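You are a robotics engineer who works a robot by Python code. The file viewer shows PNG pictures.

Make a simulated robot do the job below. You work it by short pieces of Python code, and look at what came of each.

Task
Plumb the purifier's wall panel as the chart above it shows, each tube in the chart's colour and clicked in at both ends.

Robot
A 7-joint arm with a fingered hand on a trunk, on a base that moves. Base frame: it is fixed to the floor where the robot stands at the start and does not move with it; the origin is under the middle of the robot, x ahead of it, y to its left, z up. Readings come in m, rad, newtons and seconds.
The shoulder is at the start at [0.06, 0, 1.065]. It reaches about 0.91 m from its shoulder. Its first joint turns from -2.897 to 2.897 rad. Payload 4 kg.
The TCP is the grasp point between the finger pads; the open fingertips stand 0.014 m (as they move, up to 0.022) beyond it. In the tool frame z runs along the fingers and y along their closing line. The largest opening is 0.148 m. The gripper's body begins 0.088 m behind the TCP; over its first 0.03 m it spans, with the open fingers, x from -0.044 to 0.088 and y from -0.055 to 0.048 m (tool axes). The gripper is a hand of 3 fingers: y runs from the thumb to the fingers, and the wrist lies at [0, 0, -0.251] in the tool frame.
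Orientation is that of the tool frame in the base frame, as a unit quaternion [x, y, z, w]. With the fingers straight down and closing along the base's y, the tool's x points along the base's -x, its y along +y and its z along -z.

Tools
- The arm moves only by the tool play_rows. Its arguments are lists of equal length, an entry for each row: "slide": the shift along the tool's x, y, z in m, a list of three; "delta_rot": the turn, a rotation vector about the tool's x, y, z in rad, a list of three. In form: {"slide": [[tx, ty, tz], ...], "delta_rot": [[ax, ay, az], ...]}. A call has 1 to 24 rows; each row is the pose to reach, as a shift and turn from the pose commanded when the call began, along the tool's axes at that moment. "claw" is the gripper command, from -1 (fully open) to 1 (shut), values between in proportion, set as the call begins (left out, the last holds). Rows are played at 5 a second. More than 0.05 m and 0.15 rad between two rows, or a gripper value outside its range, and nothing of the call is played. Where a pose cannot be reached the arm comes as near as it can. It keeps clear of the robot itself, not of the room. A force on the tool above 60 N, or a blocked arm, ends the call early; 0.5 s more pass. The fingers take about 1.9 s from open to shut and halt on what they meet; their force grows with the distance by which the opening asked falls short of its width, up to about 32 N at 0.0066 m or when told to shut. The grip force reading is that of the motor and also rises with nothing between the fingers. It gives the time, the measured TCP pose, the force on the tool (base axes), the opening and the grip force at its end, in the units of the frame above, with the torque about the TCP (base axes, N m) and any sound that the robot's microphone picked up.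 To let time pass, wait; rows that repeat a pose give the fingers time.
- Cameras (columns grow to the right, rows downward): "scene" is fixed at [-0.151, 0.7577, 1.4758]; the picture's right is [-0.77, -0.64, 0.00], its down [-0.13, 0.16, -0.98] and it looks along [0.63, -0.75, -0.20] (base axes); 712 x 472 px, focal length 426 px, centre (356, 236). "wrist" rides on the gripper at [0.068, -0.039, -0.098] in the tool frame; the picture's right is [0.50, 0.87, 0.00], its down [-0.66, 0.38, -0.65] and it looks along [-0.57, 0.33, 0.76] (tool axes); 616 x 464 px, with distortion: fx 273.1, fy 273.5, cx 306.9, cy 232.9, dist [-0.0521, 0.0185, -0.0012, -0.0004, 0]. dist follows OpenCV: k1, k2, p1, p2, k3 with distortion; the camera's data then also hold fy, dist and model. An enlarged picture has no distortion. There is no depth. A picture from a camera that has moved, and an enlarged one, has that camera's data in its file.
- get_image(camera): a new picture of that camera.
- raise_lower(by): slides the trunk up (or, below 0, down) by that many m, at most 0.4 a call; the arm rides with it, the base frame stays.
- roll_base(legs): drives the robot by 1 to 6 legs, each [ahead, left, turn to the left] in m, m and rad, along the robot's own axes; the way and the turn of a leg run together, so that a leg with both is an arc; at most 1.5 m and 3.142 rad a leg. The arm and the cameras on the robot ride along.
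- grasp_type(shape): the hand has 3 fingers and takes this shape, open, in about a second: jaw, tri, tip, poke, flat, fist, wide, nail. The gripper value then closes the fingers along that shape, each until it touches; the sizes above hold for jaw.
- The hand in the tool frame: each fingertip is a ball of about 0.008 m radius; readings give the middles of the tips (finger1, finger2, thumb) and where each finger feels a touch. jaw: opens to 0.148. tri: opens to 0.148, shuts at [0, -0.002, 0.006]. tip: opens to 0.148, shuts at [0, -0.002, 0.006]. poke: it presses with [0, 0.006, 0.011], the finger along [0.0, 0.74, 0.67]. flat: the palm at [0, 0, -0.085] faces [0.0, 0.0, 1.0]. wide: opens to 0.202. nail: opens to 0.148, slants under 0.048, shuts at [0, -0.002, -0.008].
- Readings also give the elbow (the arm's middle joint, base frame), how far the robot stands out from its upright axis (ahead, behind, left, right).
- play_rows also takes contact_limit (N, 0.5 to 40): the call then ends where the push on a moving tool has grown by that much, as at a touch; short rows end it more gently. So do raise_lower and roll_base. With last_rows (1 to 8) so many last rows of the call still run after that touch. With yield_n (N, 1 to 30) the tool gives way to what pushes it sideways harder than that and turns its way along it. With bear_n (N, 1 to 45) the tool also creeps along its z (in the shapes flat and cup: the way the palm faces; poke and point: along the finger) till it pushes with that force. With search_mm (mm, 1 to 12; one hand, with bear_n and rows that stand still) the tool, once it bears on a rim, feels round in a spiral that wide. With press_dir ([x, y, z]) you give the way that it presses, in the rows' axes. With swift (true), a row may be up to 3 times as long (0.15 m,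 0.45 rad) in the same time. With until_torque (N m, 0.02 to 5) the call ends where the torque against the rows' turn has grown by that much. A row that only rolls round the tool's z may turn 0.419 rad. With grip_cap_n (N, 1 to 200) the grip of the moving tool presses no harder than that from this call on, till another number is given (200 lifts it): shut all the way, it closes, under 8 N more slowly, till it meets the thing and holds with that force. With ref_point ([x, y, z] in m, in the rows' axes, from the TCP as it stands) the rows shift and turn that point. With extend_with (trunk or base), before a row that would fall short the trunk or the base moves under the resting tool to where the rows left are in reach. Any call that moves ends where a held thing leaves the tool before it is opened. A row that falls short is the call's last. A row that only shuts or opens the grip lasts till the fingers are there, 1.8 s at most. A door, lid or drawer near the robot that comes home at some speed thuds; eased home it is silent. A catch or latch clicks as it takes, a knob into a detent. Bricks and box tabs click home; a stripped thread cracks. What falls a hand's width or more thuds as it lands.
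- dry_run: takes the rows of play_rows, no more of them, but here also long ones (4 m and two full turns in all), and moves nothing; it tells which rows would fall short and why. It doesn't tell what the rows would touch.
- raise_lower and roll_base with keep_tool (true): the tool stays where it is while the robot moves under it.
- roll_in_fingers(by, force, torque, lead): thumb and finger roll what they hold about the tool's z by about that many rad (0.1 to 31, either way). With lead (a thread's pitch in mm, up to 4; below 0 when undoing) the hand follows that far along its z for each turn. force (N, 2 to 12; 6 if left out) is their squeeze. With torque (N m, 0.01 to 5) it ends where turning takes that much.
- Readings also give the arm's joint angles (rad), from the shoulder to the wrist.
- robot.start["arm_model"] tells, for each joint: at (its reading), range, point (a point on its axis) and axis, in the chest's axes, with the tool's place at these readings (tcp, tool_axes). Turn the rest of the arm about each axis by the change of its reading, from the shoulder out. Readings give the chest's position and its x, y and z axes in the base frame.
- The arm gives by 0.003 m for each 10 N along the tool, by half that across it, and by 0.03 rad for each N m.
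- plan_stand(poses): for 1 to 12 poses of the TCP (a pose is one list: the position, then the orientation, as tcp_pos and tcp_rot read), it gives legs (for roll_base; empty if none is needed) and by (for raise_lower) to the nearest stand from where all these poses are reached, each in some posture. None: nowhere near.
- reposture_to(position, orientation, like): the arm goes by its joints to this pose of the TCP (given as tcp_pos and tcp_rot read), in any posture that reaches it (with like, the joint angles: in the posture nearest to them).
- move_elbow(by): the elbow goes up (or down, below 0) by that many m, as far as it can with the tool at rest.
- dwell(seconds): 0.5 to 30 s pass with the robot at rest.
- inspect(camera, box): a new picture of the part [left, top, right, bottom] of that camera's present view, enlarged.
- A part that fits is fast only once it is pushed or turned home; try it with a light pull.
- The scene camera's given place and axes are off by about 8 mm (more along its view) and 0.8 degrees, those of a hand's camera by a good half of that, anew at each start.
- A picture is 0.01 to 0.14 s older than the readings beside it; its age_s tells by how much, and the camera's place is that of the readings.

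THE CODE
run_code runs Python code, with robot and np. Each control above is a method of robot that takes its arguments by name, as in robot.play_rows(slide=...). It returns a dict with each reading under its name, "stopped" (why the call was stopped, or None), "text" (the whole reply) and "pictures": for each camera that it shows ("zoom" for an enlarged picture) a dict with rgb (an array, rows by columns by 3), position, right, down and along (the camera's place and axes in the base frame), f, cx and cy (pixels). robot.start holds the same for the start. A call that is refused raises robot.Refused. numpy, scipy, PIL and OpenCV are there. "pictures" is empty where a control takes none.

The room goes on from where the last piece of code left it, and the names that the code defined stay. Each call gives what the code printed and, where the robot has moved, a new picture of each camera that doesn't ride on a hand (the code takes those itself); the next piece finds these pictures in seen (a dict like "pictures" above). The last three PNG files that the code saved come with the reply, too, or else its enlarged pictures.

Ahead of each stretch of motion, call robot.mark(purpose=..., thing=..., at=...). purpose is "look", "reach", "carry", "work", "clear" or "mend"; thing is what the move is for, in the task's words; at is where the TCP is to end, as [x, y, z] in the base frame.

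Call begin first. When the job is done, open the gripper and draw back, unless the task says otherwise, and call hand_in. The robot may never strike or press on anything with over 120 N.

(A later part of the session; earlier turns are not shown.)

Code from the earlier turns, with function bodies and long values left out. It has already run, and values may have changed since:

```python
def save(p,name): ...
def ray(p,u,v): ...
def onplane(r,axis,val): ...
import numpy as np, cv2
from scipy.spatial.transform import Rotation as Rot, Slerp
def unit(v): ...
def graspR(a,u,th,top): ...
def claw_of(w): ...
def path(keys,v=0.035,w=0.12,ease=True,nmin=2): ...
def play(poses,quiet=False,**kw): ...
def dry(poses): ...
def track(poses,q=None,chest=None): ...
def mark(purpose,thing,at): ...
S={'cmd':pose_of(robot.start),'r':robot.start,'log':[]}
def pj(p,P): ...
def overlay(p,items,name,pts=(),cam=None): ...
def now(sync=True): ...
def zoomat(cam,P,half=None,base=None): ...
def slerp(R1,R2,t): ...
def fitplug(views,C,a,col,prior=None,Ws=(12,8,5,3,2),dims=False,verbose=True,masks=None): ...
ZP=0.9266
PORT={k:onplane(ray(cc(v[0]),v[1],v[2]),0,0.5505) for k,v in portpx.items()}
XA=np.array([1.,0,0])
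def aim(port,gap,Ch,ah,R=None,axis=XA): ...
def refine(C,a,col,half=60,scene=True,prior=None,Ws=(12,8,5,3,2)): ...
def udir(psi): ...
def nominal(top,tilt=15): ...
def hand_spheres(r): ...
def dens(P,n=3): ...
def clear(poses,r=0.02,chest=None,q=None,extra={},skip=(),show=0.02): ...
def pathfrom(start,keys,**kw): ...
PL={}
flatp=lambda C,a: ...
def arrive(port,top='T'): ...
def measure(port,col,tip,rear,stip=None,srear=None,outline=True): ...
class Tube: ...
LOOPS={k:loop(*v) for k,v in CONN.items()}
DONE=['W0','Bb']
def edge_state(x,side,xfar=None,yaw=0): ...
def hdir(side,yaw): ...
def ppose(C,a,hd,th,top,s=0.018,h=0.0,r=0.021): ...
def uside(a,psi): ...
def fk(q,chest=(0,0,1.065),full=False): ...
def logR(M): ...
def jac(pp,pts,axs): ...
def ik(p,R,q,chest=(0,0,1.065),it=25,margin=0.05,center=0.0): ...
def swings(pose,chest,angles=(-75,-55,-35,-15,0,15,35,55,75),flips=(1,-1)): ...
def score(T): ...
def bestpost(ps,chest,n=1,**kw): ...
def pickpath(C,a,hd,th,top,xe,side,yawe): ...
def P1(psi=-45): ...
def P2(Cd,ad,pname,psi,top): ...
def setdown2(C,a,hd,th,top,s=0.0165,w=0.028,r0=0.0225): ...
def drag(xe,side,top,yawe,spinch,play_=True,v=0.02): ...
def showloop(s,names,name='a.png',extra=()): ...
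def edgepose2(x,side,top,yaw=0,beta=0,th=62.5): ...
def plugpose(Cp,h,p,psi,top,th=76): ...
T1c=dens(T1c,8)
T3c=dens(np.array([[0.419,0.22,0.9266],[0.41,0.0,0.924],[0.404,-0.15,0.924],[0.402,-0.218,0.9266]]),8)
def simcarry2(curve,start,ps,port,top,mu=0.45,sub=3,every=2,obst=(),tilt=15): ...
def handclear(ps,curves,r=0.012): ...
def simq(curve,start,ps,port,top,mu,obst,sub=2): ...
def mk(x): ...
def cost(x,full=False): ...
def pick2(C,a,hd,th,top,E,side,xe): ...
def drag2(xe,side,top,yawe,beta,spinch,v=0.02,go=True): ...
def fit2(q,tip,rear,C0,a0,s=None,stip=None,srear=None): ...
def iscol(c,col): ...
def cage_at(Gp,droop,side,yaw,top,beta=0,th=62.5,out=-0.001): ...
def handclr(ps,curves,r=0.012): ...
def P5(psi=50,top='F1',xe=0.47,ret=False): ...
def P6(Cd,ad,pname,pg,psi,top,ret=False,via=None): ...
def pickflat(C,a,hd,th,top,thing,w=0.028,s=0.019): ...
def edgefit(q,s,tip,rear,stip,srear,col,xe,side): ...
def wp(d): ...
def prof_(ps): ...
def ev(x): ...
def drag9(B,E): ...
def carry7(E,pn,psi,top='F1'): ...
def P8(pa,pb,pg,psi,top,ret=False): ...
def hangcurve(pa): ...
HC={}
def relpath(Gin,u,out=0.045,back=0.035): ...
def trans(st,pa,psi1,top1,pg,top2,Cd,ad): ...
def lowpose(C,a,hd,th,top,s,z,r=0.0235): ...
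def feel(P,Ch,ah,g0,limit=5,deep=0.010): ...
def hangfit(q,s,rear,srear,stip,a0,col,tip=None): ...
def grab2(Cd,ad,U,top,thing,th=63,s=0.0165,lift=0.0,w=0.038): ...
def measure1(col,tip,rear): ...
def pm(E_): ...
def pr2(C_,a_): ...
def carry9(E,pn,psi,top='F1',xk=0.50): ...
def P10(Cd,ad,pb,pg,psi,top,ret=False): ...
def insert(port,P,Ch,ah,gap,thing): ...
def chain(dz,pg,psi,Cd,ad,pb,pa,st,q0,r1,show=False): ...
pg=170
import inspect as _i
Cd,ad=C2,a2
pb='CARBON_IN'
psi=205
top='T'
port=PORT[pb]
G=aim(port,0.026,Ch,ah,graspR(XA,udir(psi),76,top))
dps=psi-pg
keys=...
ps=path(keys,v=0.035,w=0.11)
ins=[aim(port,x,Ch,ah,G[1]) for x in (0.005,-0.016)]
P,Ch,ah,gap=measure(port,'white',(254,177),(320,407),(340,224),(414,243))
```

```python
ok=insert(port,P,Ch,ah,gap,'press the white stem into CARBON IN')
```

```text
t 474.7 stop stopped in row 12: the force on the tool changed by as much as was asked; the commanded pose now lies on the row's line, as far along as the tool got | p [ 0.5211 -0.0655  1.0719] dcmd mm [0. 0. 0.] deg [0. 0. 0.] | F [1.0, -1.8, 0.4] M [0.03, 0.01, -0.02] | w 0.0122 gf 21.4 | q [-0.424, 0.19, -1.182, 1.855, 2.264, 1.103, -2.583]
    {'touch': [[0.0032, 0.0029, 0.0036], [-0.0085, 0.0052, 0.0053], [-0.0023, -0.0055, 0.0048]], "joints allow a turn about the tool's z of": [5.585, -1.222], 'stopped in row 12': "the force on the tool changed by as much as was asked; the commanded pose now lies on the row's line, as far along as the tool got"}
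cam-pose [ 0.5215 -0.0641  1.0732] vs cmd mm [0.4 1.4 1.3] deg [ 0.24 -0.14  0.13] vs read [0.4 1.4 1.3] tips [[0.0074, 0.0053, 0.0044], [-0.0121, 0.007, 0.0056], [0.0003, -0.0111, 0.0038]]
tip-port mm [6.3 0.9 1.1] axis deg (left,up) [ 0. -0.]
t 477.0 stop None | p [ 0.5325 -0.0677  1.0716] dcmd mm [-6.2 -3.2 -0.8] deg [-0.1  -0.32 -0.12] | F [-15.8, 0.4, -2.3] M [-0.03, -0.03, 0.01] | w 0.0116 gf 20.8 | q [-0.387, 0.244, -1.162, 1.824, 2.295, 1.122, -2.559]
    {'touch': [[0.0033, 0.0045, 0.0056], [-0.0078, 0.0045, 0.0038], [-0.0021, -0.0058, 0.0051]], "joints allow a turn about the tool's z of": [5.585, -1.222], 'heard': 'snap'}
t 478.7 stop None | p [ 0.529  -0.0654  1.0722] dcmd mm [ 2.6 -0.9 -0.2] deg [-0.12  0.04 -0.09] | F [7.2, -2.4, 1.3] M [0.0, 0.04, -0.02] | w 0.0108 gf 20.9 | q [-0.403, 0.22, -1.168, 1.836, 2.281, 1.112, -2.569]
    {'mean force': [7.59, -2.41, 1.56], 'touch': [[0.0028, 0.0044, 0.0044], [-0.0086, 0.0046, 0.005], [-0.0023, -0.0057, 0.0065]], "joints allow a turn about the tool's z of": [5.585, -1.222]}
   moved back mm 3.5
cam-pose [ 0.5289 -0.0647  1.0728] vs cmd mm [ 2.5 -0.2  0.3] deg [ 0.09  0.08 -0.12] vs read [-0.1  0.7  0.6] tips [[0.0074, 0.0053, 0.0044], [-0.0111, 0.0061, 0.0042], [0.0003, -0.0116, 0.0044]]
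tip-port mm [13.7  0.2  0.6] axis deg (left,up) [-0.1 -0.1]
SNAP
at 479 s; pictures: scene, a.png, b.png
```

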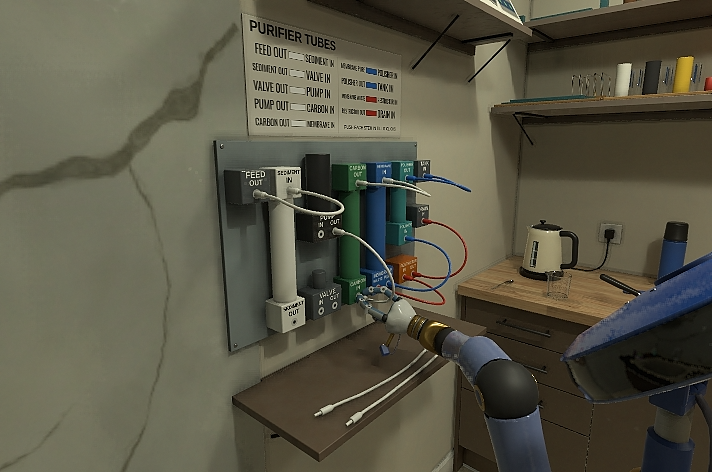

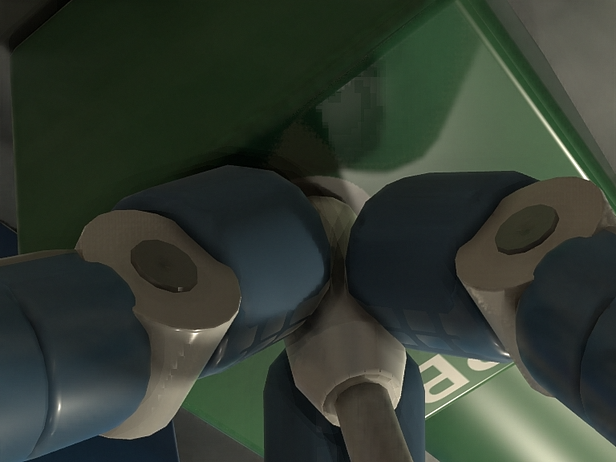

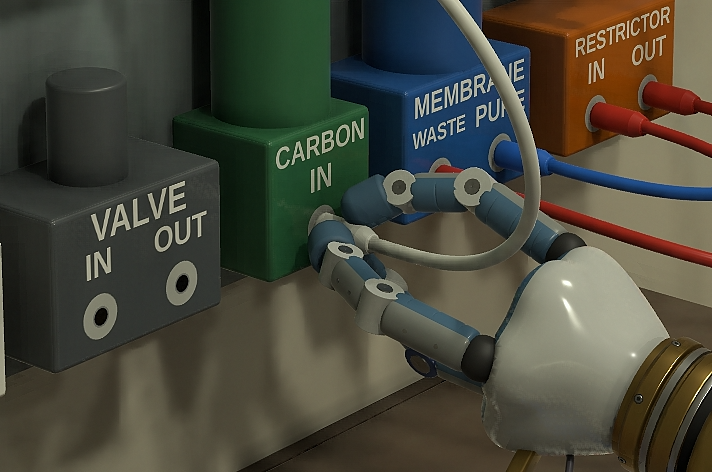

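```python
print({k:(np.round(v[0],4),np.round(v[1],3)) for k,v in PL.items() if k in('T3L','T1L')})
print(np.round(T1c,3),np.round(T3c,3))
s=zoomat('scene',np.array([0.39,0.05,0.925]),110);save(s,'a.png')
s3=zoomat('scene',np.array([0.39,0.19,0.925]),42);save(s3,'b.png')
sL=zoomat('scene',np.array([0.46,-0.03,1.16]),90);showloop(sL,['Wd'],'c.png')
```

```text
{'T3L': (array([0.4188, 0.2075, 0.9266]), array([0.045, 0.999, 0.   ])), 'T1L': (array([0.3528, 0.1867, 0.9266]), array([-0.027,  1.   ,  0.   ]))}
[[ 0.353  0.2    0.927]
 [ 0.353  0.175  0.926]
 [ 0.354  0.15   0.926]
 [ 0.354  0.125  0.926]
 [ 0.354  0.1    0.925]
 [ 0.355  0.075  0.925]
 [ 0.355  0.05   0.925]
 [ 0.356  0.025  0.924]
 [ 0.356  0.     0.924]
 [ 0.357 -0.019  0.924]
 [ 0.358 -0.038  0.924]
 [ 0.358 -0.056  0.924]
 [ 0.359 -0.075  0.924]
 [ 0.36  -0.094  0.924]
 [ 0.36  -0.112  0.924]
 [ 0.361 -0.131  0.924]
 [ 0.362 -0.15   0.924]
 [ 0.362 -0.161  0.924]
 [ 0.363 -0.172  0.925]
 [ 0.363 -0.184  0.925]
 [ 0.364 -0.195  0.925]
 [ 0.364 -0.206  0.926]
 [ 0.364 -0.218  0.926]
 [ 0.365 -0.229  0.926]] [[ 0.419  0.22   0.927]
 [ 0.418  0.192  0.926]
 [ 0.417  0.165  0.926]
 [ 0.416  0.138  0.926]
 [ 0.414  0.11   0.925]
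 [ 0.413  0.082  0.925]
 [ 0.412  0.055  0.925]
 [ 0.411  0.027  0.924]
 [ 0.41   0.     0.924]
 [ 0.409 -0.019  0.924]
 [ 0.408 -0.038  0.924]
 [ 0.408 -0.056  0.924]
 [ 0.407 -0.075  0.924]
 [ 0.406 -0.094  0.924]
 [ 0.406 -0.112  0.924]
 [ 0.405 -0.131  0.924]
 [ 0.404 -0.15   0.924]
 [ 0.404 -0.158  0.924]
 [ 0.404 -0.167  0.925]
 [ 0.403 -0.176  0.925]
 [ 0.403 -0.184  0.925]
 [ 0.403 -0.192  0.926]
 [ 0.402 -0.201  0.926]
 [ 0.402 -0.21   0.926]]
at 479 s; pictures: a.png, b.png, c.png
```

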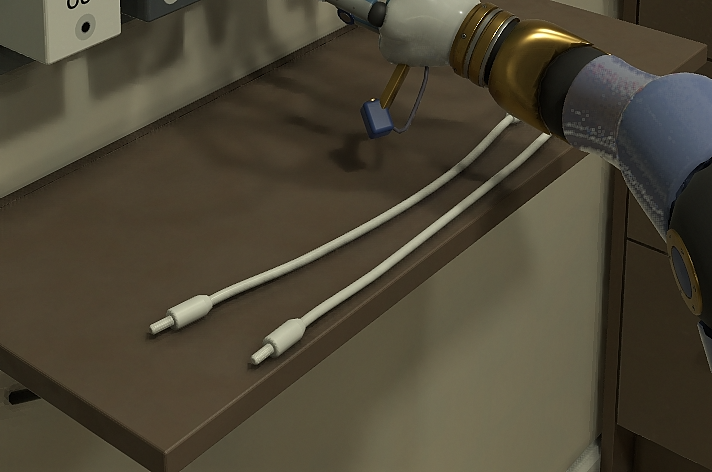

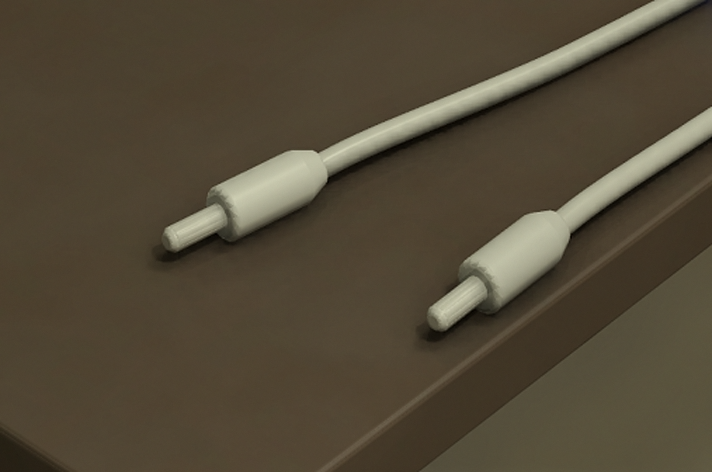

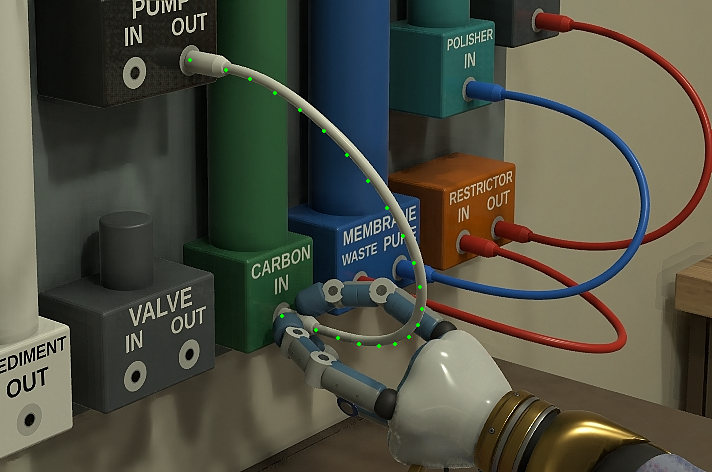

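```python
def flatfit(s,tip,rear):
    A=onplane(s,*tip,ZP) if len(_i.signature(onplane).parameters)>3 else None
    return A
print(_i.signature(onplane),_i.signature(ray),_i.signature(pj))
def onz(p,uv,z):
    o,d=ray(p,*uv);return o+d*(z-o[2])/d[2]
res={}
for nm,tip,rear in (('T3L',(171,239),(322,165)),('T1L',(438,317),(560,224))):
    A=onz(s3,tip,ZP);B=onz(s3,rear,ZP);a=unit(A-B);C=(A+B)/2+a*0.007
    C,a,_=fitplug([s3],C,a,'white',prior=flatp,Ws=(4,3,2));res[nm]=(C,a);print(nm,C,a,np.linalg.norm(A-B),'yaw',np.degrees(np.arctan2(a[0],a[1])))
overlay(s3,list(res.values()),'a.png')
t3=[onz(s,uv,0.9245) for uv in ((213,298),(260,278),(310,257),(360,232),(410,203),(450,174),(485,144),(505,123))]
t1=[onz(s,uv,0.9245) for uv in ((304,320),(340,296),(380,268),(420,237),(460,205),(500,175),(540,143))]
print(np.round(t3,3));print(np.round(t1,3))
```

```text
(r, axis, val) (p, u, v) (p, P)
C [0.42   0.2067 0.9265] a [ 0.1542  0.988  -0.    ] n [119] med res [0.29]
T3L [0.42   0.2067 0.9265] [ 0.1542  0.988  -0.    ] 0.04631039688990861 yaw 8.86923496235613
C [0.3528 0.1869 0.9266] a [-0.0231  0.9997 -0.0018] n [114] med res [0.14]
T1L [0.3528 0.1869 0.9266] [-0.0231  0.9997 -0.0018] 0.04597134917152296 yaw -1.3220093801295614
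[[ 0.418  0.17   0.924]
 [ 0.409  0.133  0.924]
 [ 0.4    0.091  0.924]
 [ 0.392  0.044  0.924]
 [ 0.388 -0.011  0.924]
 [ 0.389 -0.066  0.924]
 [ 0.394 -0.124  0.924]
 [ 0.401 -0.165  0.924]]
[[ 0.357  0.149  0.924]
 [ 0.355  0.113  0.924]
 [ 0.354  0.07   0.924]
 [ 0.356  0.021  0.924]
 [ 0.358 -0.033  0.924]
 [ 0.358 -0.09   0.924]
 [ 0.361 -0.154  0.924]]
at 479 s; pictures: a.png
```

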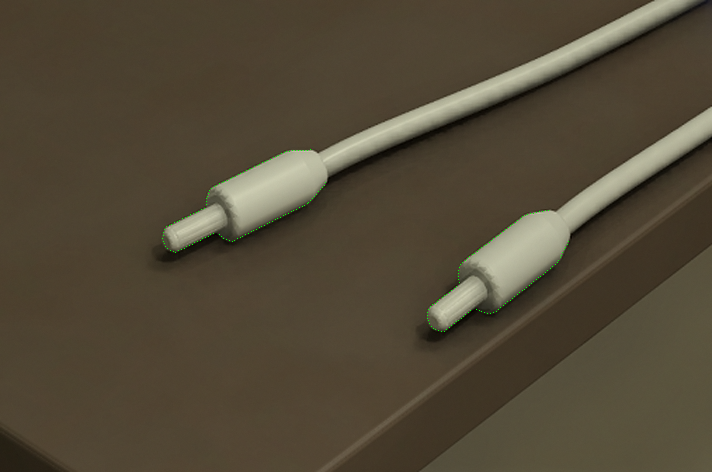

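```python
PL['T3L']=res['T3L'];PL['T1L']=res['T1L']
T3c=np.array([res['T3L'][0]+res['T3L'][1]*0.015]+t3+[[0.404,-0.2,0.926]])
DONE.append('Wd')
C,a=PL['T3L'];st=S['cmd'];q0=np.array(S['r']['joint angles']);ch0=np.array(S['r']['chest position'])
u=udir(205)
rel=[(st[0]+XA*0.001,st[1]),st,(st[0]-XA*0.003,st[1])]+[(st[0]-XA*(0.003+0.03*k)+u*0.016*k,st[1]) for k in (0.15,0.45,0.8,1)]
def mk(yaw,xm=0.33):
    pre=ppose(C,a,hdir(1,yaw),50,'F1',h=0.02);R0=st[1]
    keys=[(rel[-1][0]+[-0.09,0,-0.004],R0),(np.array([xm,-0.04,1.06]),slerp(R0,pre[1],0.25)),(np.array([xm+0.02,0.10,1.03]),slerp(R0,pre[1],0.75)),(pre[0]+[-0.005,-0.01,0.03],pre[1]),pre]
    return pathfrom(rel[-1],keys,v=0.04,w=0.13),pre
for yaw in (15,22,30):
    ps,pre=mk(yaw);print('yaw',yaw,len(ps),np.degrees(Rot.from_matrix(pre[1]@st[1].T).magnitude()))
    clear(rel+ps,r=0.03,show=0.04,extra={'T1':T1c})
T_=track(rel+ps,q0,ch0);print(np.round(T_[::2],2))
```

```text
yaw 15 18 102.91025131024011
  n 25 q end [-0.1   0.18 -0.49  1.42  0.95  1.66 -0.6 ] err 0.0001 lim 0.23@j7 |q6|min 0.65 dq 0.36 | shelf 17@24 T, blocks 5@0 T, Ra 39@6 F2, Wd -3@23 wrist, T1 17@8 cam
yaw 22 18 100.9281228788048
  n 25 q end [-0.05  0.09 -0.39  1.51  0.91  1.52 -0.51] err 0.0001 lim 0.23@j7 |q6|min 0.63 dq 0.35 | shelf 17@24 T, blocks 5@0 T, Ra 39@6 F2, Wd 12@5 F2, T1 17@8 cam
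yaw 30 17 99.06662770800192
  n 24 q end [ 0.03  0.01 -0.27  1.6   0.87  1.37 -0.4 ] err 0.0001 lim 0.22@j7 |q6|min 0.60 dq 0.38 | shelf 17@23 T, blocks 5@0 T, Ra 39@6 F2, Wd 12@5 F2, T1 18@8 cam
[[-0.41  0.21 -1.17  1.84  2.28  1.11 -2.57  0.    0.  ]
 [-0.42  0.2  -1.17  1.85  2.27  1.1  -2.58  0.    0.  ]
 [-0.43  0.16 -1.19  1.9   2.25  1.12 -2.61  0.    0.  ]
 [-0.44  0.11 -1.2   1.95  2.22  1.13 -2.65  0.    0.  ]
 [-0.52 -0.28 -1.15  2.09  2.02  0.88 -2.78  0.    0.  ]
 [-0.31 -0.58 -0.88  2.13  1.49  0.6  -2.27  0.    0.  ]
 [-0.06 -0.55 -0.68  2.05  1.09  0.74 -1.63  0.    0.  ]
 [ 0.08 -0.49 -0.53  1.95  0.9   0.92 -1.23  0.    0.  ]
 [ 0.12 -0.41 -0.43  1.84  0.81  1.1  -0.93  0.    0.  ]
 [ 0.11 -0.3  -0.36  1.72  0.78  1.25 -0.68  0.    0.  ]
 [ 0.08 -0.14 -0.31  1.61  0.8   1.37 -0.49  0.    0.  ]
 [ 0.04  0.   -0.27  1.57  0.86  1.4  -0.39  0.    0.  ]]
at 479 s; pictures: none, as the robot has not moved
```

```python
for yaw in (14,17,20,23):
    ps,pre=mk(yaw);T_=track(rel+ps,q0,ch0);pp=ppose(C,a,hdir(1,yaw),50,'F1',h=0.0)
    print('yaw',yaw);clear(ps[-8:]+[pp],r=0.014,q=T_[-9,:7],show=0.06)
H,Rr,L=hand_spheres(0.014);print([(l,round(float(r_),3)) for l,r_ in zip(L,Rr)])
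ps,pre=mk(20);i=[k for k,l in enumerate(L) if l=='cam']
print([round(float(((p+H[i]@R.T)[:,2]-Rr[i]).min()),3) for p,R in rel+ps])
```

```text
yaw 14
  n 9 q end [-0.12  0.18 -0.5   1.47  0.95  1.64 -0.66] err 0.0000 lim 0.30@j6 |q6|min 1.30 dq 0.11 | shelf 3@8 T, Wd -6@6 wrist
yaw 17
  n 9 q end [-0.09  0.15 -0.46  1.51  0.93  1.58 -0.62] err 0.0000 lim 0.36@j6 |q6|min 1.27 dq 0.10 | shelf 3@8 T, Wd 3@6 wrist
yaw 20
  n 9 q end [-0.07  0.11 -0.42  1.55  0.92  1.52 -0.58] err 0.0000 lim 0.42@j6 |q6|min 1.24 dq 0.10 | shelf 3@8 T, Wd 13@6 wrist
yaw 23
  n 9 q end [-0.04  0.08 -0.37  1.58  0.91  1.46 -0.54] err 0.0000 lim 0.47@j6 |q6|min 1.20 dq 0.11 | shelf 3@8 T, Wd 22@6 wrist
[(np.str_('T'), 0.011), (np.str_('T'), 0.011), (np.str_('T'), 0.011), (np.str_('T'), 0.011), (np.str_('T'), 0.01), (np.str_('T'), 0.01), (np.str_('T'), 0.01), (np.str_('T'), 0.01), (np.str_('T'), 0.01), (np.str_('T'), 0.009), (np.str_('palm'), 0.021), (np.str_('F1'), 0.011), (np.str_('F1'), 0.011), (np.str_('F1'), 0.011), (np.str_('F1'), 0.011), (np.str_('F1'), 0.01), (np.str_('F1'), 0.01), (np.str_('F1'), 0.01), (np.str_('F1'), 0.01), (np.str_('F1'), 0.01), (np.str_('F1'), 0.009), (np.str_('palm'), 0.021), (np.str_('F2'), 0.011), (np.str_('F2'), 0.011), (np.str_('F2'), 0.011), (np.str_('F2'), 0.011), (np.str_('F2'), 0.01), (np.str_('F2'), 0.01), (np.str_('F2'), 0.01), (np.str_('F2'), 0.01), (np.str_('F2'), 0.01), (np.str_('F2'), 0.009), (np.str_('palm'), 0.021), (np.str_('body'), 0.033), (np.str_('body'), 0.036), (np.str_('body'), 0.037), (np.str_('body'), 0.042), (np.str_('wrist'), 0.044), (np.str_('wrist'), 0.048), (np.str_('cam'), 0.019), (np.str_('cam'), 0.012)]
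[0.955, 0.955, 0.955, 0.953, 0.948, 0.943, 0.941, 0.94, 0.941, 0.948, 0.962, 0.977, 0.992, 1.005, 1.018, 1.031, 1.043, 1.055, 1.064, 1.072, 1.077, 1.079, 1.072, 1.057, 1.045]
at 479 s; pictures: none, as the robot has not moved
```

```python
yaw=20;ps,pre=mk(yaw);T_=track(rel+ps,q0,ch0);qpre=T_[-1,:7]
xe=0.435
B=ppose(C,a,hdir(1,yaw),50,'F1',h=0.0)
def dragps(B,xe,yawe,beta):
    E=edgepose2(xe,1,'F1',yawe,beta);ye=0.287
    return pathfrom(B,[(B[0]+[0,0.005,0.007],B[1]),(np.array([xe+0.2*(B[0][0]-xe),ye-0.01,0.948]),slerp(B[1],E[1],0.5)),(E[0]+[0,-0.003,0.037],E[1]),(E[0]+[0,0,0.007],E[1])],v=0.026)+[E],E
for yawe,beta in ((10,0),(12,8),(15,0)):
    dp,E=dragps(B,xe,yawe,beta);print(yawe,beta);clear([B]+dp,r=0.014,q=qpre,show=0.05)
dp,E=dragps(B,xe,12,0);qE=track([B]+dp,qpre,ch0)[-1,:7]
for dz in (0,0.06,0.12):
  for psi1 in (30,50,70,90):
    cp,ins=carry9(E,'PUMP_IN',psi1,xk=0.47);print('dz',dz,'psi',psi1,end=' ')
    clear(cp+ins,r=0.013,q=qE,chest=ch0+[0,0,dz],show=0.04)
```

```text
10 0
  n 11 q end [-0.33  0.22 -0.25  1.43  0.76  1.35 -0.37] err 0.0001 lim 0.49@j6 |q6|min 1.35 dq 0.05 | shelf -1@10 F2, Wd 22@0 wrist
12 8
  n 11 q end [-0.35  0.15 -0.23  1.52  0.72  1.21 -0.46] err 0.0001 lim 0.49@j6 |q6|min 1.21 dq 0.04 | shelf 1@10 F2, Wd 22@0 wrist
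15 0
  n 11 q end [-0.35  0.17 -0.24  1.49  0.73  1.26 -0.29] err 0.0001 lim 0.49@j6 |q6|min 1.26 dq 0.05 | shelf -4@10 F2, Wd 22@0 wrist
dz 0 psi 30   n 20 q end [-0.07  0.16 -0.24  0.73  0.07  0.9   0.5 ] err 0.0000 lim 0.47@j6 |q6|min 0.84 dq 0.19 | shelf 11@0 F2, blocks 3@19 F1, Wa 23@17 cam, Wd 4@19 F2
dz 0 psi 50   n 21 q end [-0.05  0.1  -0.12  0.86 -0.17  0.77  0.31] err 0.0000 lim 0.48@j6 |q6|min 0.74 dq 0.20 | shelf 10@0 F2, blocks 3@20 F1, Wa 38@19 palm, Wd 14@20 F2
dz 0 psi 70   n 22 q end [ 0.03  0.04  0.02  1.01 -0.37  0.64  0.13] err 0.0000 lim 0.49@j6 |q6|min 0.62 dq 0.20 | shelf 11@0 F2, blocks 3@21 F1, Wd 24@21 F2
dz 0 psi 90   n 24 q end [ 0.17 -0.    0.16  1.14 -0.52  0.49 -0.05] err 0.0000 lim 0.50@j6 |q6|min 0.48 dq 0.19 | shelf 10@0 F2, blocks 3@23 F1, Wd 27@21 T
dz 0.06 psi 30   n 20 q end [ 0.14 -0.01  0.03  1.17 -0.04  0.62  0.54] err 0.0000 lim 0.63@j6 |q6|min 0.61 dq 0.21 | shelf 11@0 F2, blocks 3@19 F1, Wa 23@17 cam, Wd 4@19 F2
dz 0.06 psi 50   n 21 q end [ 0.26 -0.04  0.2   1.25 -0.25  0.53  0.4 ] err 0.0000 lim 0.64@j6 |q6|min 0.52 dq 0.22 | shelf 10@0 F2, blocks 3@20 F1, Wa 38@19 palm, Wd 14@20 F2
dz 0.06 psi 70   n 22 q end [ 0.48 -0.07  0.42  1.34 -0.42  0.42  0.25] err 0.0000 lim 0.65@j6 |q6|min 0.40 dq 0.21 | shelf 11@0 F2, blocks 3@21 F1, Wd 24@21 F2
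dz 0.06 psi 90   n 24 q end [ 0.85 -0.13  0.73  1.44 -0.46  0.27  0.01] err 0.0001 lim 0.66@j6 |q6|min 0.26 dq 0.18 | shelf 10@0 F2, blocks 3@23 F1, Wd 27@21 T
dz 0.12 psi 30   n 20 q end [ 0.4  -0.1   0.26  1.46  0.04  0.42  0.49] err 0.0001 lim 0.76@j6 |q6|min 0.42 dq 0.22 | shelf 11@0 F2, blocks 3@19 F1, Wa 23@17 cam, Wd 4@19 F2
dz 0.12 psi 50   n 21 q end [ 0.68 -0.13  0.54  1.52 -0.12  0.32  0.34] err 0.0000 lim 0.77@j6 |q6|min 0.32 dq 0.21 | shelf 10@0 F2, blocks 3@20 F1, Wa 38@19 palm, Wd 14@20 F2
dz 0.12 psi 70   n 22 q end [ 1.02 -0.2   0.83  1.59 -0.04  0.2   0.  ] err 0.0001 lim 0.78@j6 |q6|min 0.20 dq 0.22 | shelf 11@0 F2, blocks 3@21 F1, Wd 24@21 F2
dz 0.12 psi 90   n 24 q end [ 1.16 -0.26  0.91  1.67  0.27  0.06 -0.59] err 0.0001 lim 0.77@j4 |q6|min 0.06 dq 0.24 | shelf 10@0 F2, blocks 3@23 F1, Wd 27@21 T
at 479 s; pictures: none, as the robot has not moved
```

```python
for yawe,beta in ((4,0),(8,0),(8,8),(8,14),(4,10)):
    dp,E=dragps(B,xe,yawe,beta);print(yawe,beta,end=' ');clear(dp[-2:],r=0.017,q=qE,show=0.05)
dp,E=dragps(B,xe,8,8);qE=track([B]+dp,qpre,ch0)[-1,:7]
psi1=70
for xk in (0.47,0.51):
    cp,ins=carry9(E,'PUMP_IN',psi1,xk=xk);clear(cp+ins,r=0.013,q=qE,show=0.05)
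    for mu in (0.4,0.7):
        t=simcarry2(edge_state(xe,1,xfar=0.395,yaw=6)[2],E,cp,'PUMP_IN','F1',mu=mu,obst={'T1':T1c,'Wd':LOOPS['Wd']})
```

```text
4 0   n 2 q end [-0.3   0.28 -0.24  1.35  0.78  1.44 -0.45] err 0.0001 lim 0.55@j6 |q6|min 1.44 dq 0.02 | shelf 1@1 F2
8 0   n 2 q end [-0.32  0.24 -0.24  1.4   0.76  1.38 -0.4 ] err 0.0001 lim 0.61@j6 |q6|min 1.38 dq 0.02 | shelf -1@1 F2
8 8   n 2 q end [-0.33  0.19 -0.23  1.48  0.75  1.28 -0.53] err 0.0001 lim 0.71@j6 |q6|min 1.28 dq 0.02 | shelf 2@1 T
8 14   n 2 q end [-0.34  0.14 -0.22  1.53  0.74  1.2  -0.63] err 0.0001 lim 0.79@j6 |q6|min 1.20 dq 0.02 | shelf -1@1 T
4 10   n 2 q end [-0.32  0.21 -0.22  1.45  0.76  1.32 -0.62] err 0.0001 lim 0.67@j6 |q6|min 1.32 dq 0.02 | shelf -2@1 T
  n 22 q end [ 0.03  0.04  0.02  1.01 -0.37  0.64  0.13] err 0.0000 lim 0.51@j6 |q6|min 0.62 dq 0.20 | shelf 15@0 T, blocks 3@21 F1, Wa 45@20 palm, Wd 24@21 F2
   mu 0.4 tip [[0.39, -0.05, 0.92], [0.39, -0.03, 0.92], [0.39, -0.01, 0.92], [0.39, -0.01, 0.92], [0.39, -0.01, 0.92], [0.39, -0.01, 0.92], [0.39, -0.01, 0.92], [0.39, -0.01, 0.92], [0.39, -0.01, 0.92], [0.34, 0.03, 0.92], [0.34, 0.07, 0.93], [0.37, 0.07, 0.93]] rest C [0.371 0.067 0.938] a [-0.14  0.   -0.99] {'T1': (0.005, 18), 'Wd': (0.048, 22)}
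   mu 0.7 tip [[0.39, -0.05, 0.92], [0.4, -0.03, 0.92], [0.4, -0.01, 0.92], [0.39, -0.01, 0.92], [0.39, -0.01, 0.92], [0.39, -0.01, 0.92], [0.39, -0.01, 0.92], [0.39, -0.01, 0.92], [0.39, -0.01, 0.92], [0.36, 0.01, 0.92], [0.34, 0.07, 0.93], [0.37, 0.07, 0.93]] rest C [0.373 0.067 0.938] a [-0.12  0.   -0.99] {'T1': (0.004, 19), 'Wd': (0.048, 22)}
  n 22 q end [-0.    0.04 -0.02  1.01 -0.36  0.64  0.13] err 0.0000 lim 0.50@j6 |q6|min 0.62 dq 0.20 | shelf 15@0 T, blocks 3@21 F1, Wa 45@20 palm, Wd 24@21 F2
   mu 0.4 tip [[0.39, -0.05, 0.92], [0.39, -0.03, 0.92], [0.39, -0.01, 0.92], [0.4, -0.0, 0.92], [0.39, -0.0, 0.92], [0.39, -0.01, 0.92], [0.39, -0.01, 0.92], [0.39, -0.01, 0.92], [0.39, -0.01, 0.92], [0.34, 0.03, 0.92], [0.34, 0.07, 0.93], [0.37, 0.07, 0.93]] rest C [0.371 0.067 0.938] a [-0.14  0.   -0.99] {'T1': (0.006, 18), 'Wd': (0.048, 22)}
   mu 0.7 tip [[0.39, -0.05, 0.92], [0.39, -0.03, 0.92], [0.4, -0.01, 0.92], [0.4, -0.0, 0.92], [0.4, -0.0, 0.92], [0.4, -0.0, 0.92], [0.4, -0.01, 0.92], [0.4, -0.01, 0.92], [0.39, -0.01, 0.92], [0.37, 0.01, 0.92], [0.34, 0.07, 0.93], [0.37, 0.07, 0.93]] rest C [0.373 0.067 0.938] a [-0.12  0.   -0.99] {'T1': (0.005, 19), 'Wd': (0.048, 22)}
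at 479 s; pictures: none, as the robot has not moved
```

```python
def simtip(curve,start,ps,top,mu=0.45,sub=3,obst={}):
    Ch,ah=nominal(top,14);t=Tube(curve,mu=mu);A0=curve[0];d0=t.d[0].copy();p,R=start;A1=p+R@(Ch-ah*0.03);d1=-R@ah
    t.c=1.0
    for k in (0,0,0,0.3,0.6,1,1): t.step(A0*(1-k)+A1*k,unit(d0*(1-k)+d1*k),it=1)
    t.c=0.004;al=[start]+ps;out=[]
    for i,(a_,b_) in enumerate(zip(al[:-1],al[1:])):
        dm={k:9 for k in obst}
        for k in np.arange(1,sub+1)/sub:
            p=a_[0]*(1-k)+b_[0]*k;R=slerp(a_[1],b_[1],k);t.step(p+R@(Ch-ah*0.03),-R@ah,it=1)
            for o in obst: dm[o]=min(dm[o],float(np.linalg.norm(dens(t.curve())[:,None]-dens(obst[o])[None],axis=2).min()))
        out.append(np.r_[p+R@Ch,t.P[-1],list(dm.values())])
    return np.array(out),t
def carryC(E,psi,zt=1.295,top='F1'):
    Ch,ah=nominal(top,14);port=PORT['PUMP_IN'];G=aim(port+[0,0,0.006],0.026,Ch,ah,graspR(XA,udir(psi),76,top))
    keys=[(E[0]+[0.0,0.015,0.12],E[1]),plugpose((0.49,0.31,1.17),72,0,psi*0.2,top),plugpose((0.51,0.15,1.23),55,-5,psi*0.6,top),plugpose((0.515,port[1]+0.02,zt),32,-8,psi*0.9,top),plugpose((0.507,port[1],zt),2,-4,psi,top),G]
    return pathfrom(E,keys,v=0.04,w=0.125),[aim(port,g,Ch,ah,G[1]) for g in (0.005,-0.016)]
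np.set_printoptions(linewidth=200,suppress=True)
cp,ins=carryC(E,70);clear(cp+ins,r=0.013,q=qE,show=0.06)
o,t=simtip(edge_state(xe,1,xfar=0.395,yaw=6)[2],E,cp+ins,'F1',mu=0.45,obst={'T1':T1c,'Wd':LOOPS['Wd'],'Wa':LOOPS['Wa']});print(np.round(o,3))
```

```text
n 24 q end [-0.91  0.61 -2.1   1.    1.36  0.95 -0.62] err 0.0227 lim 0.15@j4 |q6|min 0.95 dq 0.39 | shelf 15@0 T, panel 60@23 F1, blocks 3@23 F1, W0 49@11 wrist, Wa 31@19 palm, Wd 23@7 wrist
[[ 0.436  0.367  0.911  0.395 -0.046  0.925  0.037  0.168  0.385]
 [ 0.437  0.369  0.951  0.395 -0.039  0.923  0.038  0.169  0.353]
 [ 0.441  0.369  0.99   0.395 -0.032  0.922  0.038  0.17   0.321]
 [ 0.447  0.364  1.03   0.395 -0.025  0.922  0.038  0.17   0.29 ]
 [ 0.456  0.354  1.068  0.395 -0.02   0.922  0.039  0.167  0.26 ]
 [ 0.467  0.341  1.102  0.395 -0.019  0.922  0.039  0.163  0.237]
 [ 0.478  0.32   1.134  0.395 -0.019  0.922  0.039  0.155  0.212]
 [ 0.488  0.293  1.163  0.395 -0.02   0.921  0.039  0.14   0.19 ]
 [ 0.495  0.261  1.185  0.394 -0.022  0.921  0.038  0.117  0.174]
 [ 0.501  0.226  1.201  0.394 -0.023  0.92   0.037  0.089  0.158]
 [ 0.505  0.194  1.214  0.393 -0.024  0.921  0.037  0.068  0.144]
 [ 0.508  0.165  1.229  0.393 -0.024  0.921  0.037  0.053  0.132]
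 [ 0.511  0.141  1.243  0.393 -0.024  0.923  0.037  0.044  0.123]
 [ 0.512  0.123  1.258  0.39  -0.021  0.933  0.037  0.029  0.115]
 [ 0.513  0.108  1.273  0.37  -0.011  0.948  0.03   0.023  0.108]
 [ 0.514  0.096  1.284  0.357 -0.007  0.959  0.034  0.023  0.106]
 [ 0.513  0.086  1.291  0.346  0.003  0.966  0.043  0.03   0.105]
 [ 0.512  0.079  1.295  0.337  0.016  0.968  0.049  0.04   0.105]
 [ 0.511  0.075  1.294  0.33   0.034  0.965  0.052  0.051  0.105]
 [ 0.509  0.07   1.29   0.327  0.051  0.958  0.048  0.061  0.106]
 [ 0.508  0.068  1.282  0.328  0.063  0.946  0.037  0.056  0.109]
 [ 0.509  0.067  1.273  0.331  0.067  0.933  0.027  0.052  0.115]
 [ 0.53   0.067  1.267  0.351  0.067  0.927  0.008  0.049  0.123]
 [ 0.551  0.067  1.267  0.372  0.067  0.927  0.009  0.048  0.131]]
at 479 s; pictures: none, as the robot has not moved
```

```python
def carryC(E,psi,dz,zt=1.292,top='F1'):
    Ch,ah=nominal(top,14);port=PORT['PUMP_IN'];G=aim(port+[0,0,0.006],0.026,Ch,ah,graspR(XA,udir(psi),76,top))
    E1=(E[0]+[0,0,dz],E[1])
    keys=[(E[0]+[0.0,0.015,0.14],E[1]),plugpose((0.49,0.31,1.18),72,0,psi*0.2,top),plugpose((0.51,0.16,1.235),55,-3,psi*0.6,top),plugpose((0.515,port[1]+0.025,zt),30,-6,psi*0.9,top),plugpose((0.507,port[1],zt),2,-3,psi,top),G]
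    return pathfrom(E1,keys,v=0.04,w=0.125),[aim(port,g,Ch,ah,G[1]) for g in (0.005,-0.016)]
for dz in (0.05,0.07,0.09):
    for psi1 in (60,75):
        cp,ins=carryC(E,psi1,dz);print(dz,psi1,end=' ');clear(cp+ins,r=0.013,q=qE,chest=ch0+[0,0,dz],show=0.05)
print(HC.keys())
HC['PUMP_IN']=HC['PUMP_OUT']+(PORT['PUMP_IN']-PORT['PUMP_OUT']) if 'PUMP_IN' not in HC else HC['PUMP_IN']
print(np.round(HC['PUMP_IN'],3))
```

```text
0.05 60   n 23 q end [-0.13 -0.04 -0.15  1.24 -0.39  0.52  0.35] err 0.0000 lim 0.51@j6 |q6|min 0.52 dq 0.32 | blocks 3@22 F1, Wa 30@17 F1, Wd 19@22 F2
0.05 75   n 23 q end [ 0.08 -0.06  0.06  1.32 -0.54  0.43  0.25] err 0.0000 lim 0.53@j6 |q6|min 0.43 dq 0.34 | blocks 3@22 F1, Wa 33@18 palm, Wd 26@22 F2
0.07 60   n 22 q end [ 0.04 -0.07  0.01  1.34 -0.42  0.45  0.39] err 0.0000 lim 0.55@j6 |q6|min 0.45 dq 0.31 | blocks 3@21 F1, Wa 30@15 F1, Wd 19@21 F2
0.07 75   n 23 q end [ 0.29 -0.09  0.25  1.41 -0.56  0.37  0.3 ] err 0.0000 lim 0.57@j6 |q6|min 0.36 dq 0.32 | blocks 3@22 F1, Wa 33@18 palm, Wd 26@22 F2
0.09 60   n 22 q end [ 0.22 -0.09  0.17  1.43 -0.43  0.39  0.42] err 0.0000 lim 0.58@j6 |q6|min 0.38 dq 0.30 | blocks 3@21 F1, Wa 30@16 F1, Wd 19@21 F2
0.09 75   n 22 q end [ 0.54 -0.12  0.46  1.49 -0.54  0.29  0.31] err 0.0000 lim 0.60@j6 |q6|min 0.28 dq 0.32 | blocks 3@21 F1, Wa 33@17 palm, Wd 26@21 F2
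dict_keys(['FEED_OUT', 'SED_IN', 'SED_OUT', 'VALVE_IN', 'VALVE_OUT', 'CARBON_IN', 'PUMP_IN', 'PUMP_OUT', 'CARBON_OUT', 'MEM_IN', 'POL_OUT', 'TANK_IN', 'DRAIN_IN', 'POL_IN', 'MEM_WASTE', 'MEM_PURE', 'RES_IN', 'RES_OUT'])
[[0.55  0.067 1.267]
 [0.521 0.067 1.264]
 [0.502 0.067 1.26 ]
 [0.484 0.067 1.25 ]
 [0.469 0.067 1.238]
 [0.457 0.067 1.223]
 [0.446 0.067 1.207]
 [0.437 0.067 1.19 ]
 [0.43  0.067 1.172]
 [0.423 0.067 1.153]
 [0.418 0.067 1.134]
 [0.413 0.067 1.115]
 [0.409 0.067 1.096]
 [0.406 0.067 1.077]
 [0.402 0.067 1.058]
 [0.4   0.067 1.039]
 [0.397 0.067 1.019]
 [0.394 0.067 1.   ]
 [0.392 0.067 0.981]
 [0.39  0.067 0.961]
 [0.384 0.067 0.916]]
at 479 s; pictures: none, as the robot has not moved
```

```python
Cd_,ad_=np.array([0.3853,0.069,0.9391]),unit([-0.072,0,-0.997])
chL=ch0.copy()
for pg_,psi_ in ((150,160),(160,175),(170,185),(170,195),(140,150)):
    p10=P10(Cd_,ad_,'VALVE_OUT',pg_,psi_,'T');print(pg_,psi_,end=' ')
    clear(p10,r=0.013,q=np.array([0.39,-0.18,0.07,1.56,0.07,1.35,-0.15]),chest=chL,extra={'T1':T1c},show=0.05)
```

```text
150 160   n 18 q end [-1.18 -0.33 -1.21  2.02  0.   -0.57  0.04] err 0.0001 lim 0.39@j4 |q6|min 0.02 dq 0.30 | shelf 21@1 T, blocks 3@17 T, Wd 20@15 F2, T1 17@1 T
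160 175   n 18 q end [-1.38 -0.6  -1.25  2.01  0.09 -0.55 -0.59] err 0.0000 lim 0.39@j4 |q6|min 0.00 dq 0.32 | shelf 21@1 T, blocks 3@17 T, Wd 16@14 F2, T1 17@1 T
170 185   n 18 q end [-1.46 -0.77 -1.21  2.    0.2  -0.52 -1.04] err 0.0000 lim 0.40@j4 |q6|min 0.01 dq 0.35 | shelf 21@1 T, blocks 3@17 T, Wd 15@14 F2, T1 16@1 T
170 195   n 18 q end [-1.47 -0.83 -1.2   1.98  0.21 -0.46 -1.27] err 0.0000 lim 0.41@j4 |q6|min 0.03 dq 0.34 | shelf 21@1 T, blocks 3@17 T, Wd 16@14 F2, T1 16@1 T
140 150   n 18 q end [-0.81 -0.17 -0.94  2.01 -0.06 -0.55  0.46] err 0.0001 lim 0.40@j4 |q6|min 0.06 dq 0.26 | shelf 21@1 T, blocks 3@17 T, Wd 25@15 F2, T1 18@1 T
at 479 s; pictures: none, as the robot has not moved
```

```python
rel=[(st[0]+XA*0.001,st[1]),st,(st[0]-XA*0.003,st[1])]+[(st[0]-XA*(0.003+0.03*k)+u*0.013*k,st[1]) for k in (0.15,0.45,0.8,1)]
yaw=20;pre=ppose(C,a,hdir(1,yaw),50,'F1',h=0.022);R0=st[1]
keys=[(rel[-1][0]+[-0.10,0,0.0],R0),(np.array([0.325,-0.04,1.06]),slerp(R0,pre[1],0.25)),(np.array([0.345,0.10,1.03]),slerp(R0,pre[1],0.75)),(pre[0]+[-0.005,-0.01,0.03],pre[1]),pre]
ps=pathfrom(rel[-1],keys,v=0.04,w=0.13);print(len(ps))
clear(rel+ps,r=0.03,show=0.04,extra={'T1':T1c})
print(handclr(rel+ps,{'Wd':LOOPS['Wd'],'Ra':LOOPS['Ra']},0.03))
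i=[k for k,l in enumerate(L) if l=='cam'];print(min(float(((p+H[i]@R.T)[:,2]-Rr[i]).min()) for p,R in rel+ps))
mark('clear','let go of the plug and draw back',rel[-1][0]);play(rel,claw=claw_of(0.045),grip_cap_n=200)
mark('reach','left plug of the next white tube',pre[0]);r=play(ps,claw=claw_of(0.04))
now();C,a=refine(C,a,'white',scene=False,prior=flatp)
```

```text
18
  n 25 q end [-0.11  1.09 -0.67  0.1  -0.07  1.96 -2.95] err 0.2585 lim 0.05@j7 |q6|min 1.83 dq 0.56 | shelf -44@24 forearm, wall 6@24 forearm, panel -5@24 forearm, blocks -44@22 forearm, W0 38@10 forearm, Wd -30@15 forearm, T1 -49@24 forearm
{'Wd': '13 wrist', 'Ra': '40 palm'}
0.9432301323577577
t 480.6 stop None | p [ 0.4927 -0.0708  1.0597] dcmd mm [-0.7 -0.8 -1. ] deg [-0.16 -0.02 -0.14] | F [0.0, 0.2, 0.5] M [0.03, 0.02, 0.0] | w 0.0455 gf 0.1 | q [-0.435, 0.103, -1.192, 1.946, 2.218, 1.121, -2.651]
    {"joints allow a turn about the tool's z of": [5.585, -1.222]}
t 485.4 stop None | p [0.4161 0.1888 0.9608] dcmd mm [-2.  -2.5 -1.5] deg [-0.49  0.21 -0.07] | F [-0.6, 0.0, -0.3] M [0.02, -0.01, -0.02] | w 0.0404 gf 0.0 | q [0.225, 0.105, -0.093, 1.48, 0.874, 1.539, -0.51]
    {"joints allow a turn about the tool's z of": [3.491, -2.443]}
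cam-pose [0.4162 0.1906 0.9608] vs cmd mm [-1.9 -0.8 -1.5] deg [-0.35  0.22 -0.16] vs read [ 0.1  1.8 -0. ] tips [[0.0246, 0.0144, 0.0056], [-0.0236, 0.0139, 0.0071], [0.0001, -0.0279, 0.0058]]
C [0.4196 0.2076 0.9264] a [0.1518 0.9884 0.0038] n [248] med res [0.2]
at 485 s; pictures: scene, a.png
```

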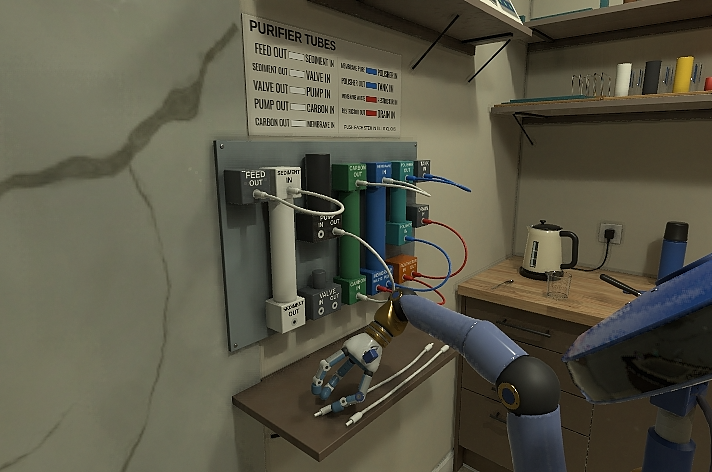

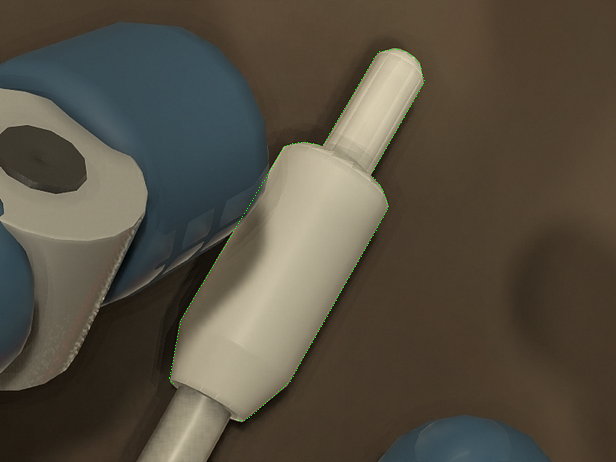

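```python
hd=hdir(1,20)
sp=pickflat(C,a,hd,50,'F1','left plug of the white tube',s=0.0185);print(sp)
```

```text
t 487.6 stop stopped in row 8: the force on the tool changed by as much as was asked; the commanded pose now lies on the row's line, as far along as the tool got | p [0.4194 0.192  0.9406] dcmd mm [0. 0. 0.] deg [0. 0. 0.] | F [1.1, 0.2, 2.1] M [-0.01, 0.01, -0.05] | w 0.0278 gf 0.0 | q [0.225, 0.105, -0.091, 1.543, 0.885, 1.499, -0.567]
    {'touch': [None, None, [-0.0057, -0.0228, 0.0152]], "joints allow a turn about the tool's z of": [3.491, -2.443], 'stopped in row 8': "the force on the tool changed by as much as was asked; the commanded pose now lies on the row's line, as far along as the tool got"}
cam-pose [0.4172 0.1932 0.9423] vs cmd mm [-2.2  1.2  1.7] deg [0.1  0.01 0.08] vs read [-2.2  1.2  1.7] tips [[0.019, 0.0108, 0.0059], [-0.0191, 0.0107, 0.0064], [0.0006, -0.0204, 0.0063]]
z [0.9553 0.9296 0.9309] side [-0.0032 -0.0179  0.0181] s [-0.0037  0.0204  0.0126]
   r 0.0212 sink 0.0037
t 489.0 stop None | p [0.4173 0.1918 0.9392] dcmd mm [ 0.1 -1.4  0.6] deg [-0.21 -0.    0.08] | F [-0.7, 0.4, 1.0] M [0.02, 0.06, 0.02] | w 0.0122 gf 4.9 | q [0.223, 0.105, -0.089, 1.553, 0.887, 1.492, -0.574]
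    {'mean force': [-0.75, 0.4, 2.13], 'touch': [None, [-0.01, 0.003, 0.0054], [-0.0034, -0.0096, 0.0087]], "joints allow a turn about the tool's z of": [3.491, -2.443]}
cam-pose [0.4179 0.1928 0.9388] vs cmd mm [ 0.7 -0.4  0.2] deg [-0.03  0.07 -0.02] vs read [ 0.6  1.  -0.4] tips [[0.0046, 0.0035, 0.0023], [-0.0117, 0.0079, 0.0059], [-0.0003, -0.0135, 0.0054]]
z [0.9417 0.9303 0.93  ] side [-0.0023 -0.0131  0.0108] s [0.0096 0.0167 0.013 ]
0.01489604757949664
at 489 s; pictures: scene, a.png
```

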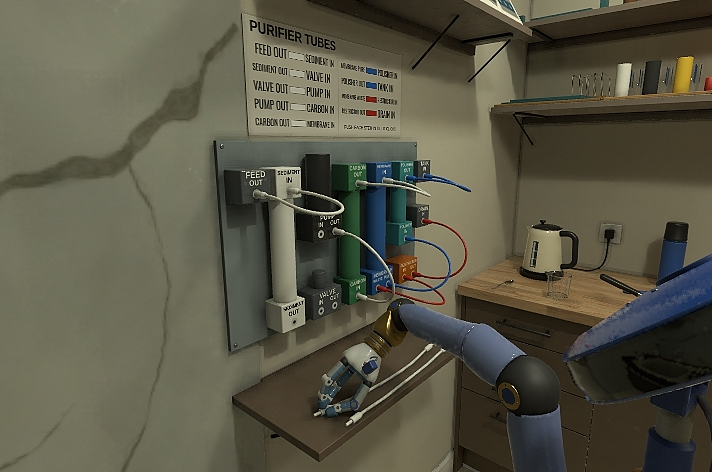

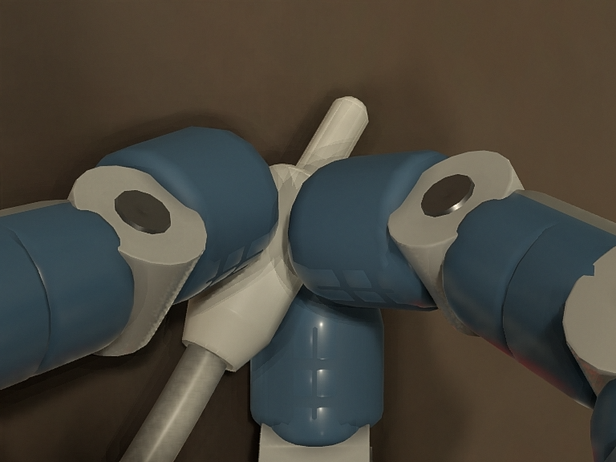

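```python
xe=0.43
q,s=drag2(xe,1,'F1',9,7,sp-0.002,v=0.026)
```

```text
n 9 q end [0.39 1.95 2.09 0.56 0.12 1.96 0.2 ] err 0.2277 lim 0.05@j2 |q6|min 1.96 dq 0.32 | shelf -53@0 forearm, wall -28@7 forearm
t 491.4 stop None | p [0.43   0.3546 0.9083] dcmd mm [ 1.9 -1.9 -0.2] deg [ 0.03 -0.15 -0.06] | F [0.5, -0.5, -0.5] M [-0.04, -0.03, 0.01] | w 0.0112 gf 3.0 | q [-0.063, 0.175, 0.11, 1.473, 0.668, 1.237, -0.435]
    {'touch': [None, [-0.0096, 0.0021, 0.0058], [-0.0045, -0.01, 0.0074]], "joints allow a turn about the tool's z of": [3.491, -2.618]}
t 492.4 stop None | p [0.4303 0.3548 0.9035] dcmd mm [ 2.2 -1.7  0. ] deg [ 0.03 -0.15 -0.06] | F [0.9, -0.6, 0.0] M [0.01, -0.03, -0.01] | w 0.0331 gf 0.1 | q [-0.063, 0.175, 0.112, 1.489, 0.674, 1.223, -0.445]
    {'mean force': [0.32, -0.45, -0.13], "joints allow a turn about the tool's z of": [3.491, -2.618]}
cam-pose [0.4308 0.3581 0.9037] vs cmd mm [2.7 1.6 0.3] deg [ 0.08 -0.19 -0.2 ] vs read [0.5 3.3 0.2] tips [[0.0199, 0.0122, 0.0063], [-0.0203, 0.0114, 0.0062], [-0.0005, -0.0258, 0.0062]]
at 493 s; pictures: scene, a.png, b.png
```

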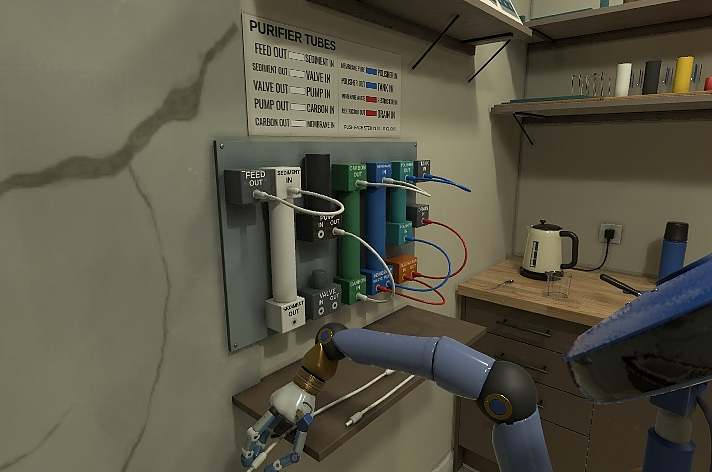

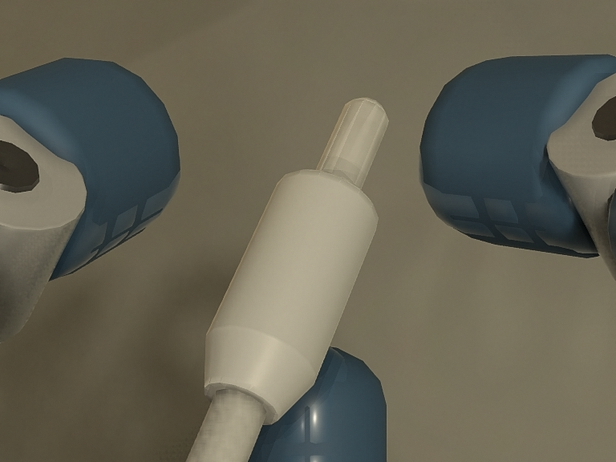

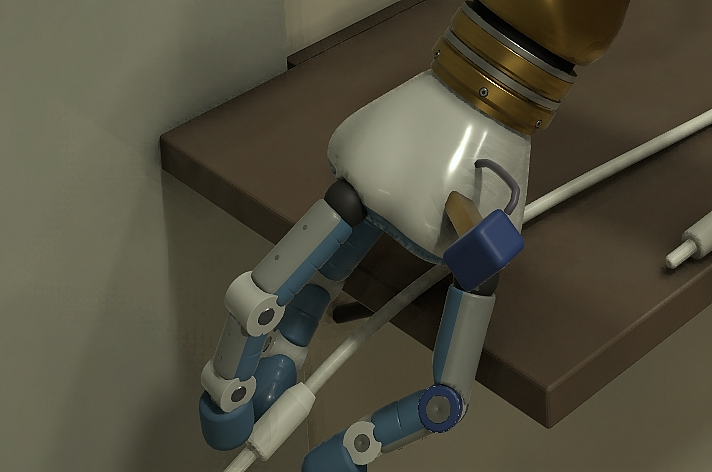

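```python
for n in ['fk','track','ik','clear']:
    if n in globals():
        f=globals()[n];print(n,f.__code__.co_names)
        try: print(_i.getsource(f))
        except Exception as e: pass
print(robot.start['arm_model'].keys() if isinstance(robot.start['arm_model'],dict) else robot.start['arm_model'])
print(fk(np.array(S['r']['joint angles']),S['r']['chest position']),S['cmd'])
```

```text
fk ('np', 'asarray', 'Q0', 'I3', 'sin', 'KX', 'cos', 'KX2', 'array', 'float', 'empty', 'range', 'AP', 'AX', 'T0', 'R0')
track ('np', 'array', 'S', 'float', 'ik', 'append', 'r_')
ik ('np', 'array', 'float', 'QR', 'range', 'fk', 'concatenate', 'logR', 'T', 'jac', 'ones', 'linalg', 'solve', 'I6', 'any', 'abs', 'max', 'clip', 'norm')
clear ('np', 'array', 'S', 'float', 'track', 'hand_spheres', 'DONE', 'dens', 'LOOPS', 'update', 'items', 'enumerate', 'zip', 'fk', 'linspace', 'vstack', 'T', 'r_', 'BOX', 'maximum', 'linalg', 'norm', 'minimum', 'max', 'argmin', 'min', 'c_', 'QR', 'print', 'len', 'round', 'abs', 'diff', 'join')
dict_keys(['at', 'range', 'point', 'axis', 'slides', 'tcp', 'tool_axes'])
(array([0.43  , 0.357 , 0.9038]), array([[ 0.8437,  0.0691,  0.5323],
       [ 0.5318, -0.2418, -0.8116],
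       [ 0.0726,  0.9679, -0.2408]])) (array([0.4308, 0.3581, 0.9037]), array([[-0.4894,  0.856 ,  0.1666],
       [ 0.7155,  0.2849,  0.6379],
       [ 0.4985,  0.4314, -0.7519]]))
at 493 s; pictures: none, as the robot has not moved
```

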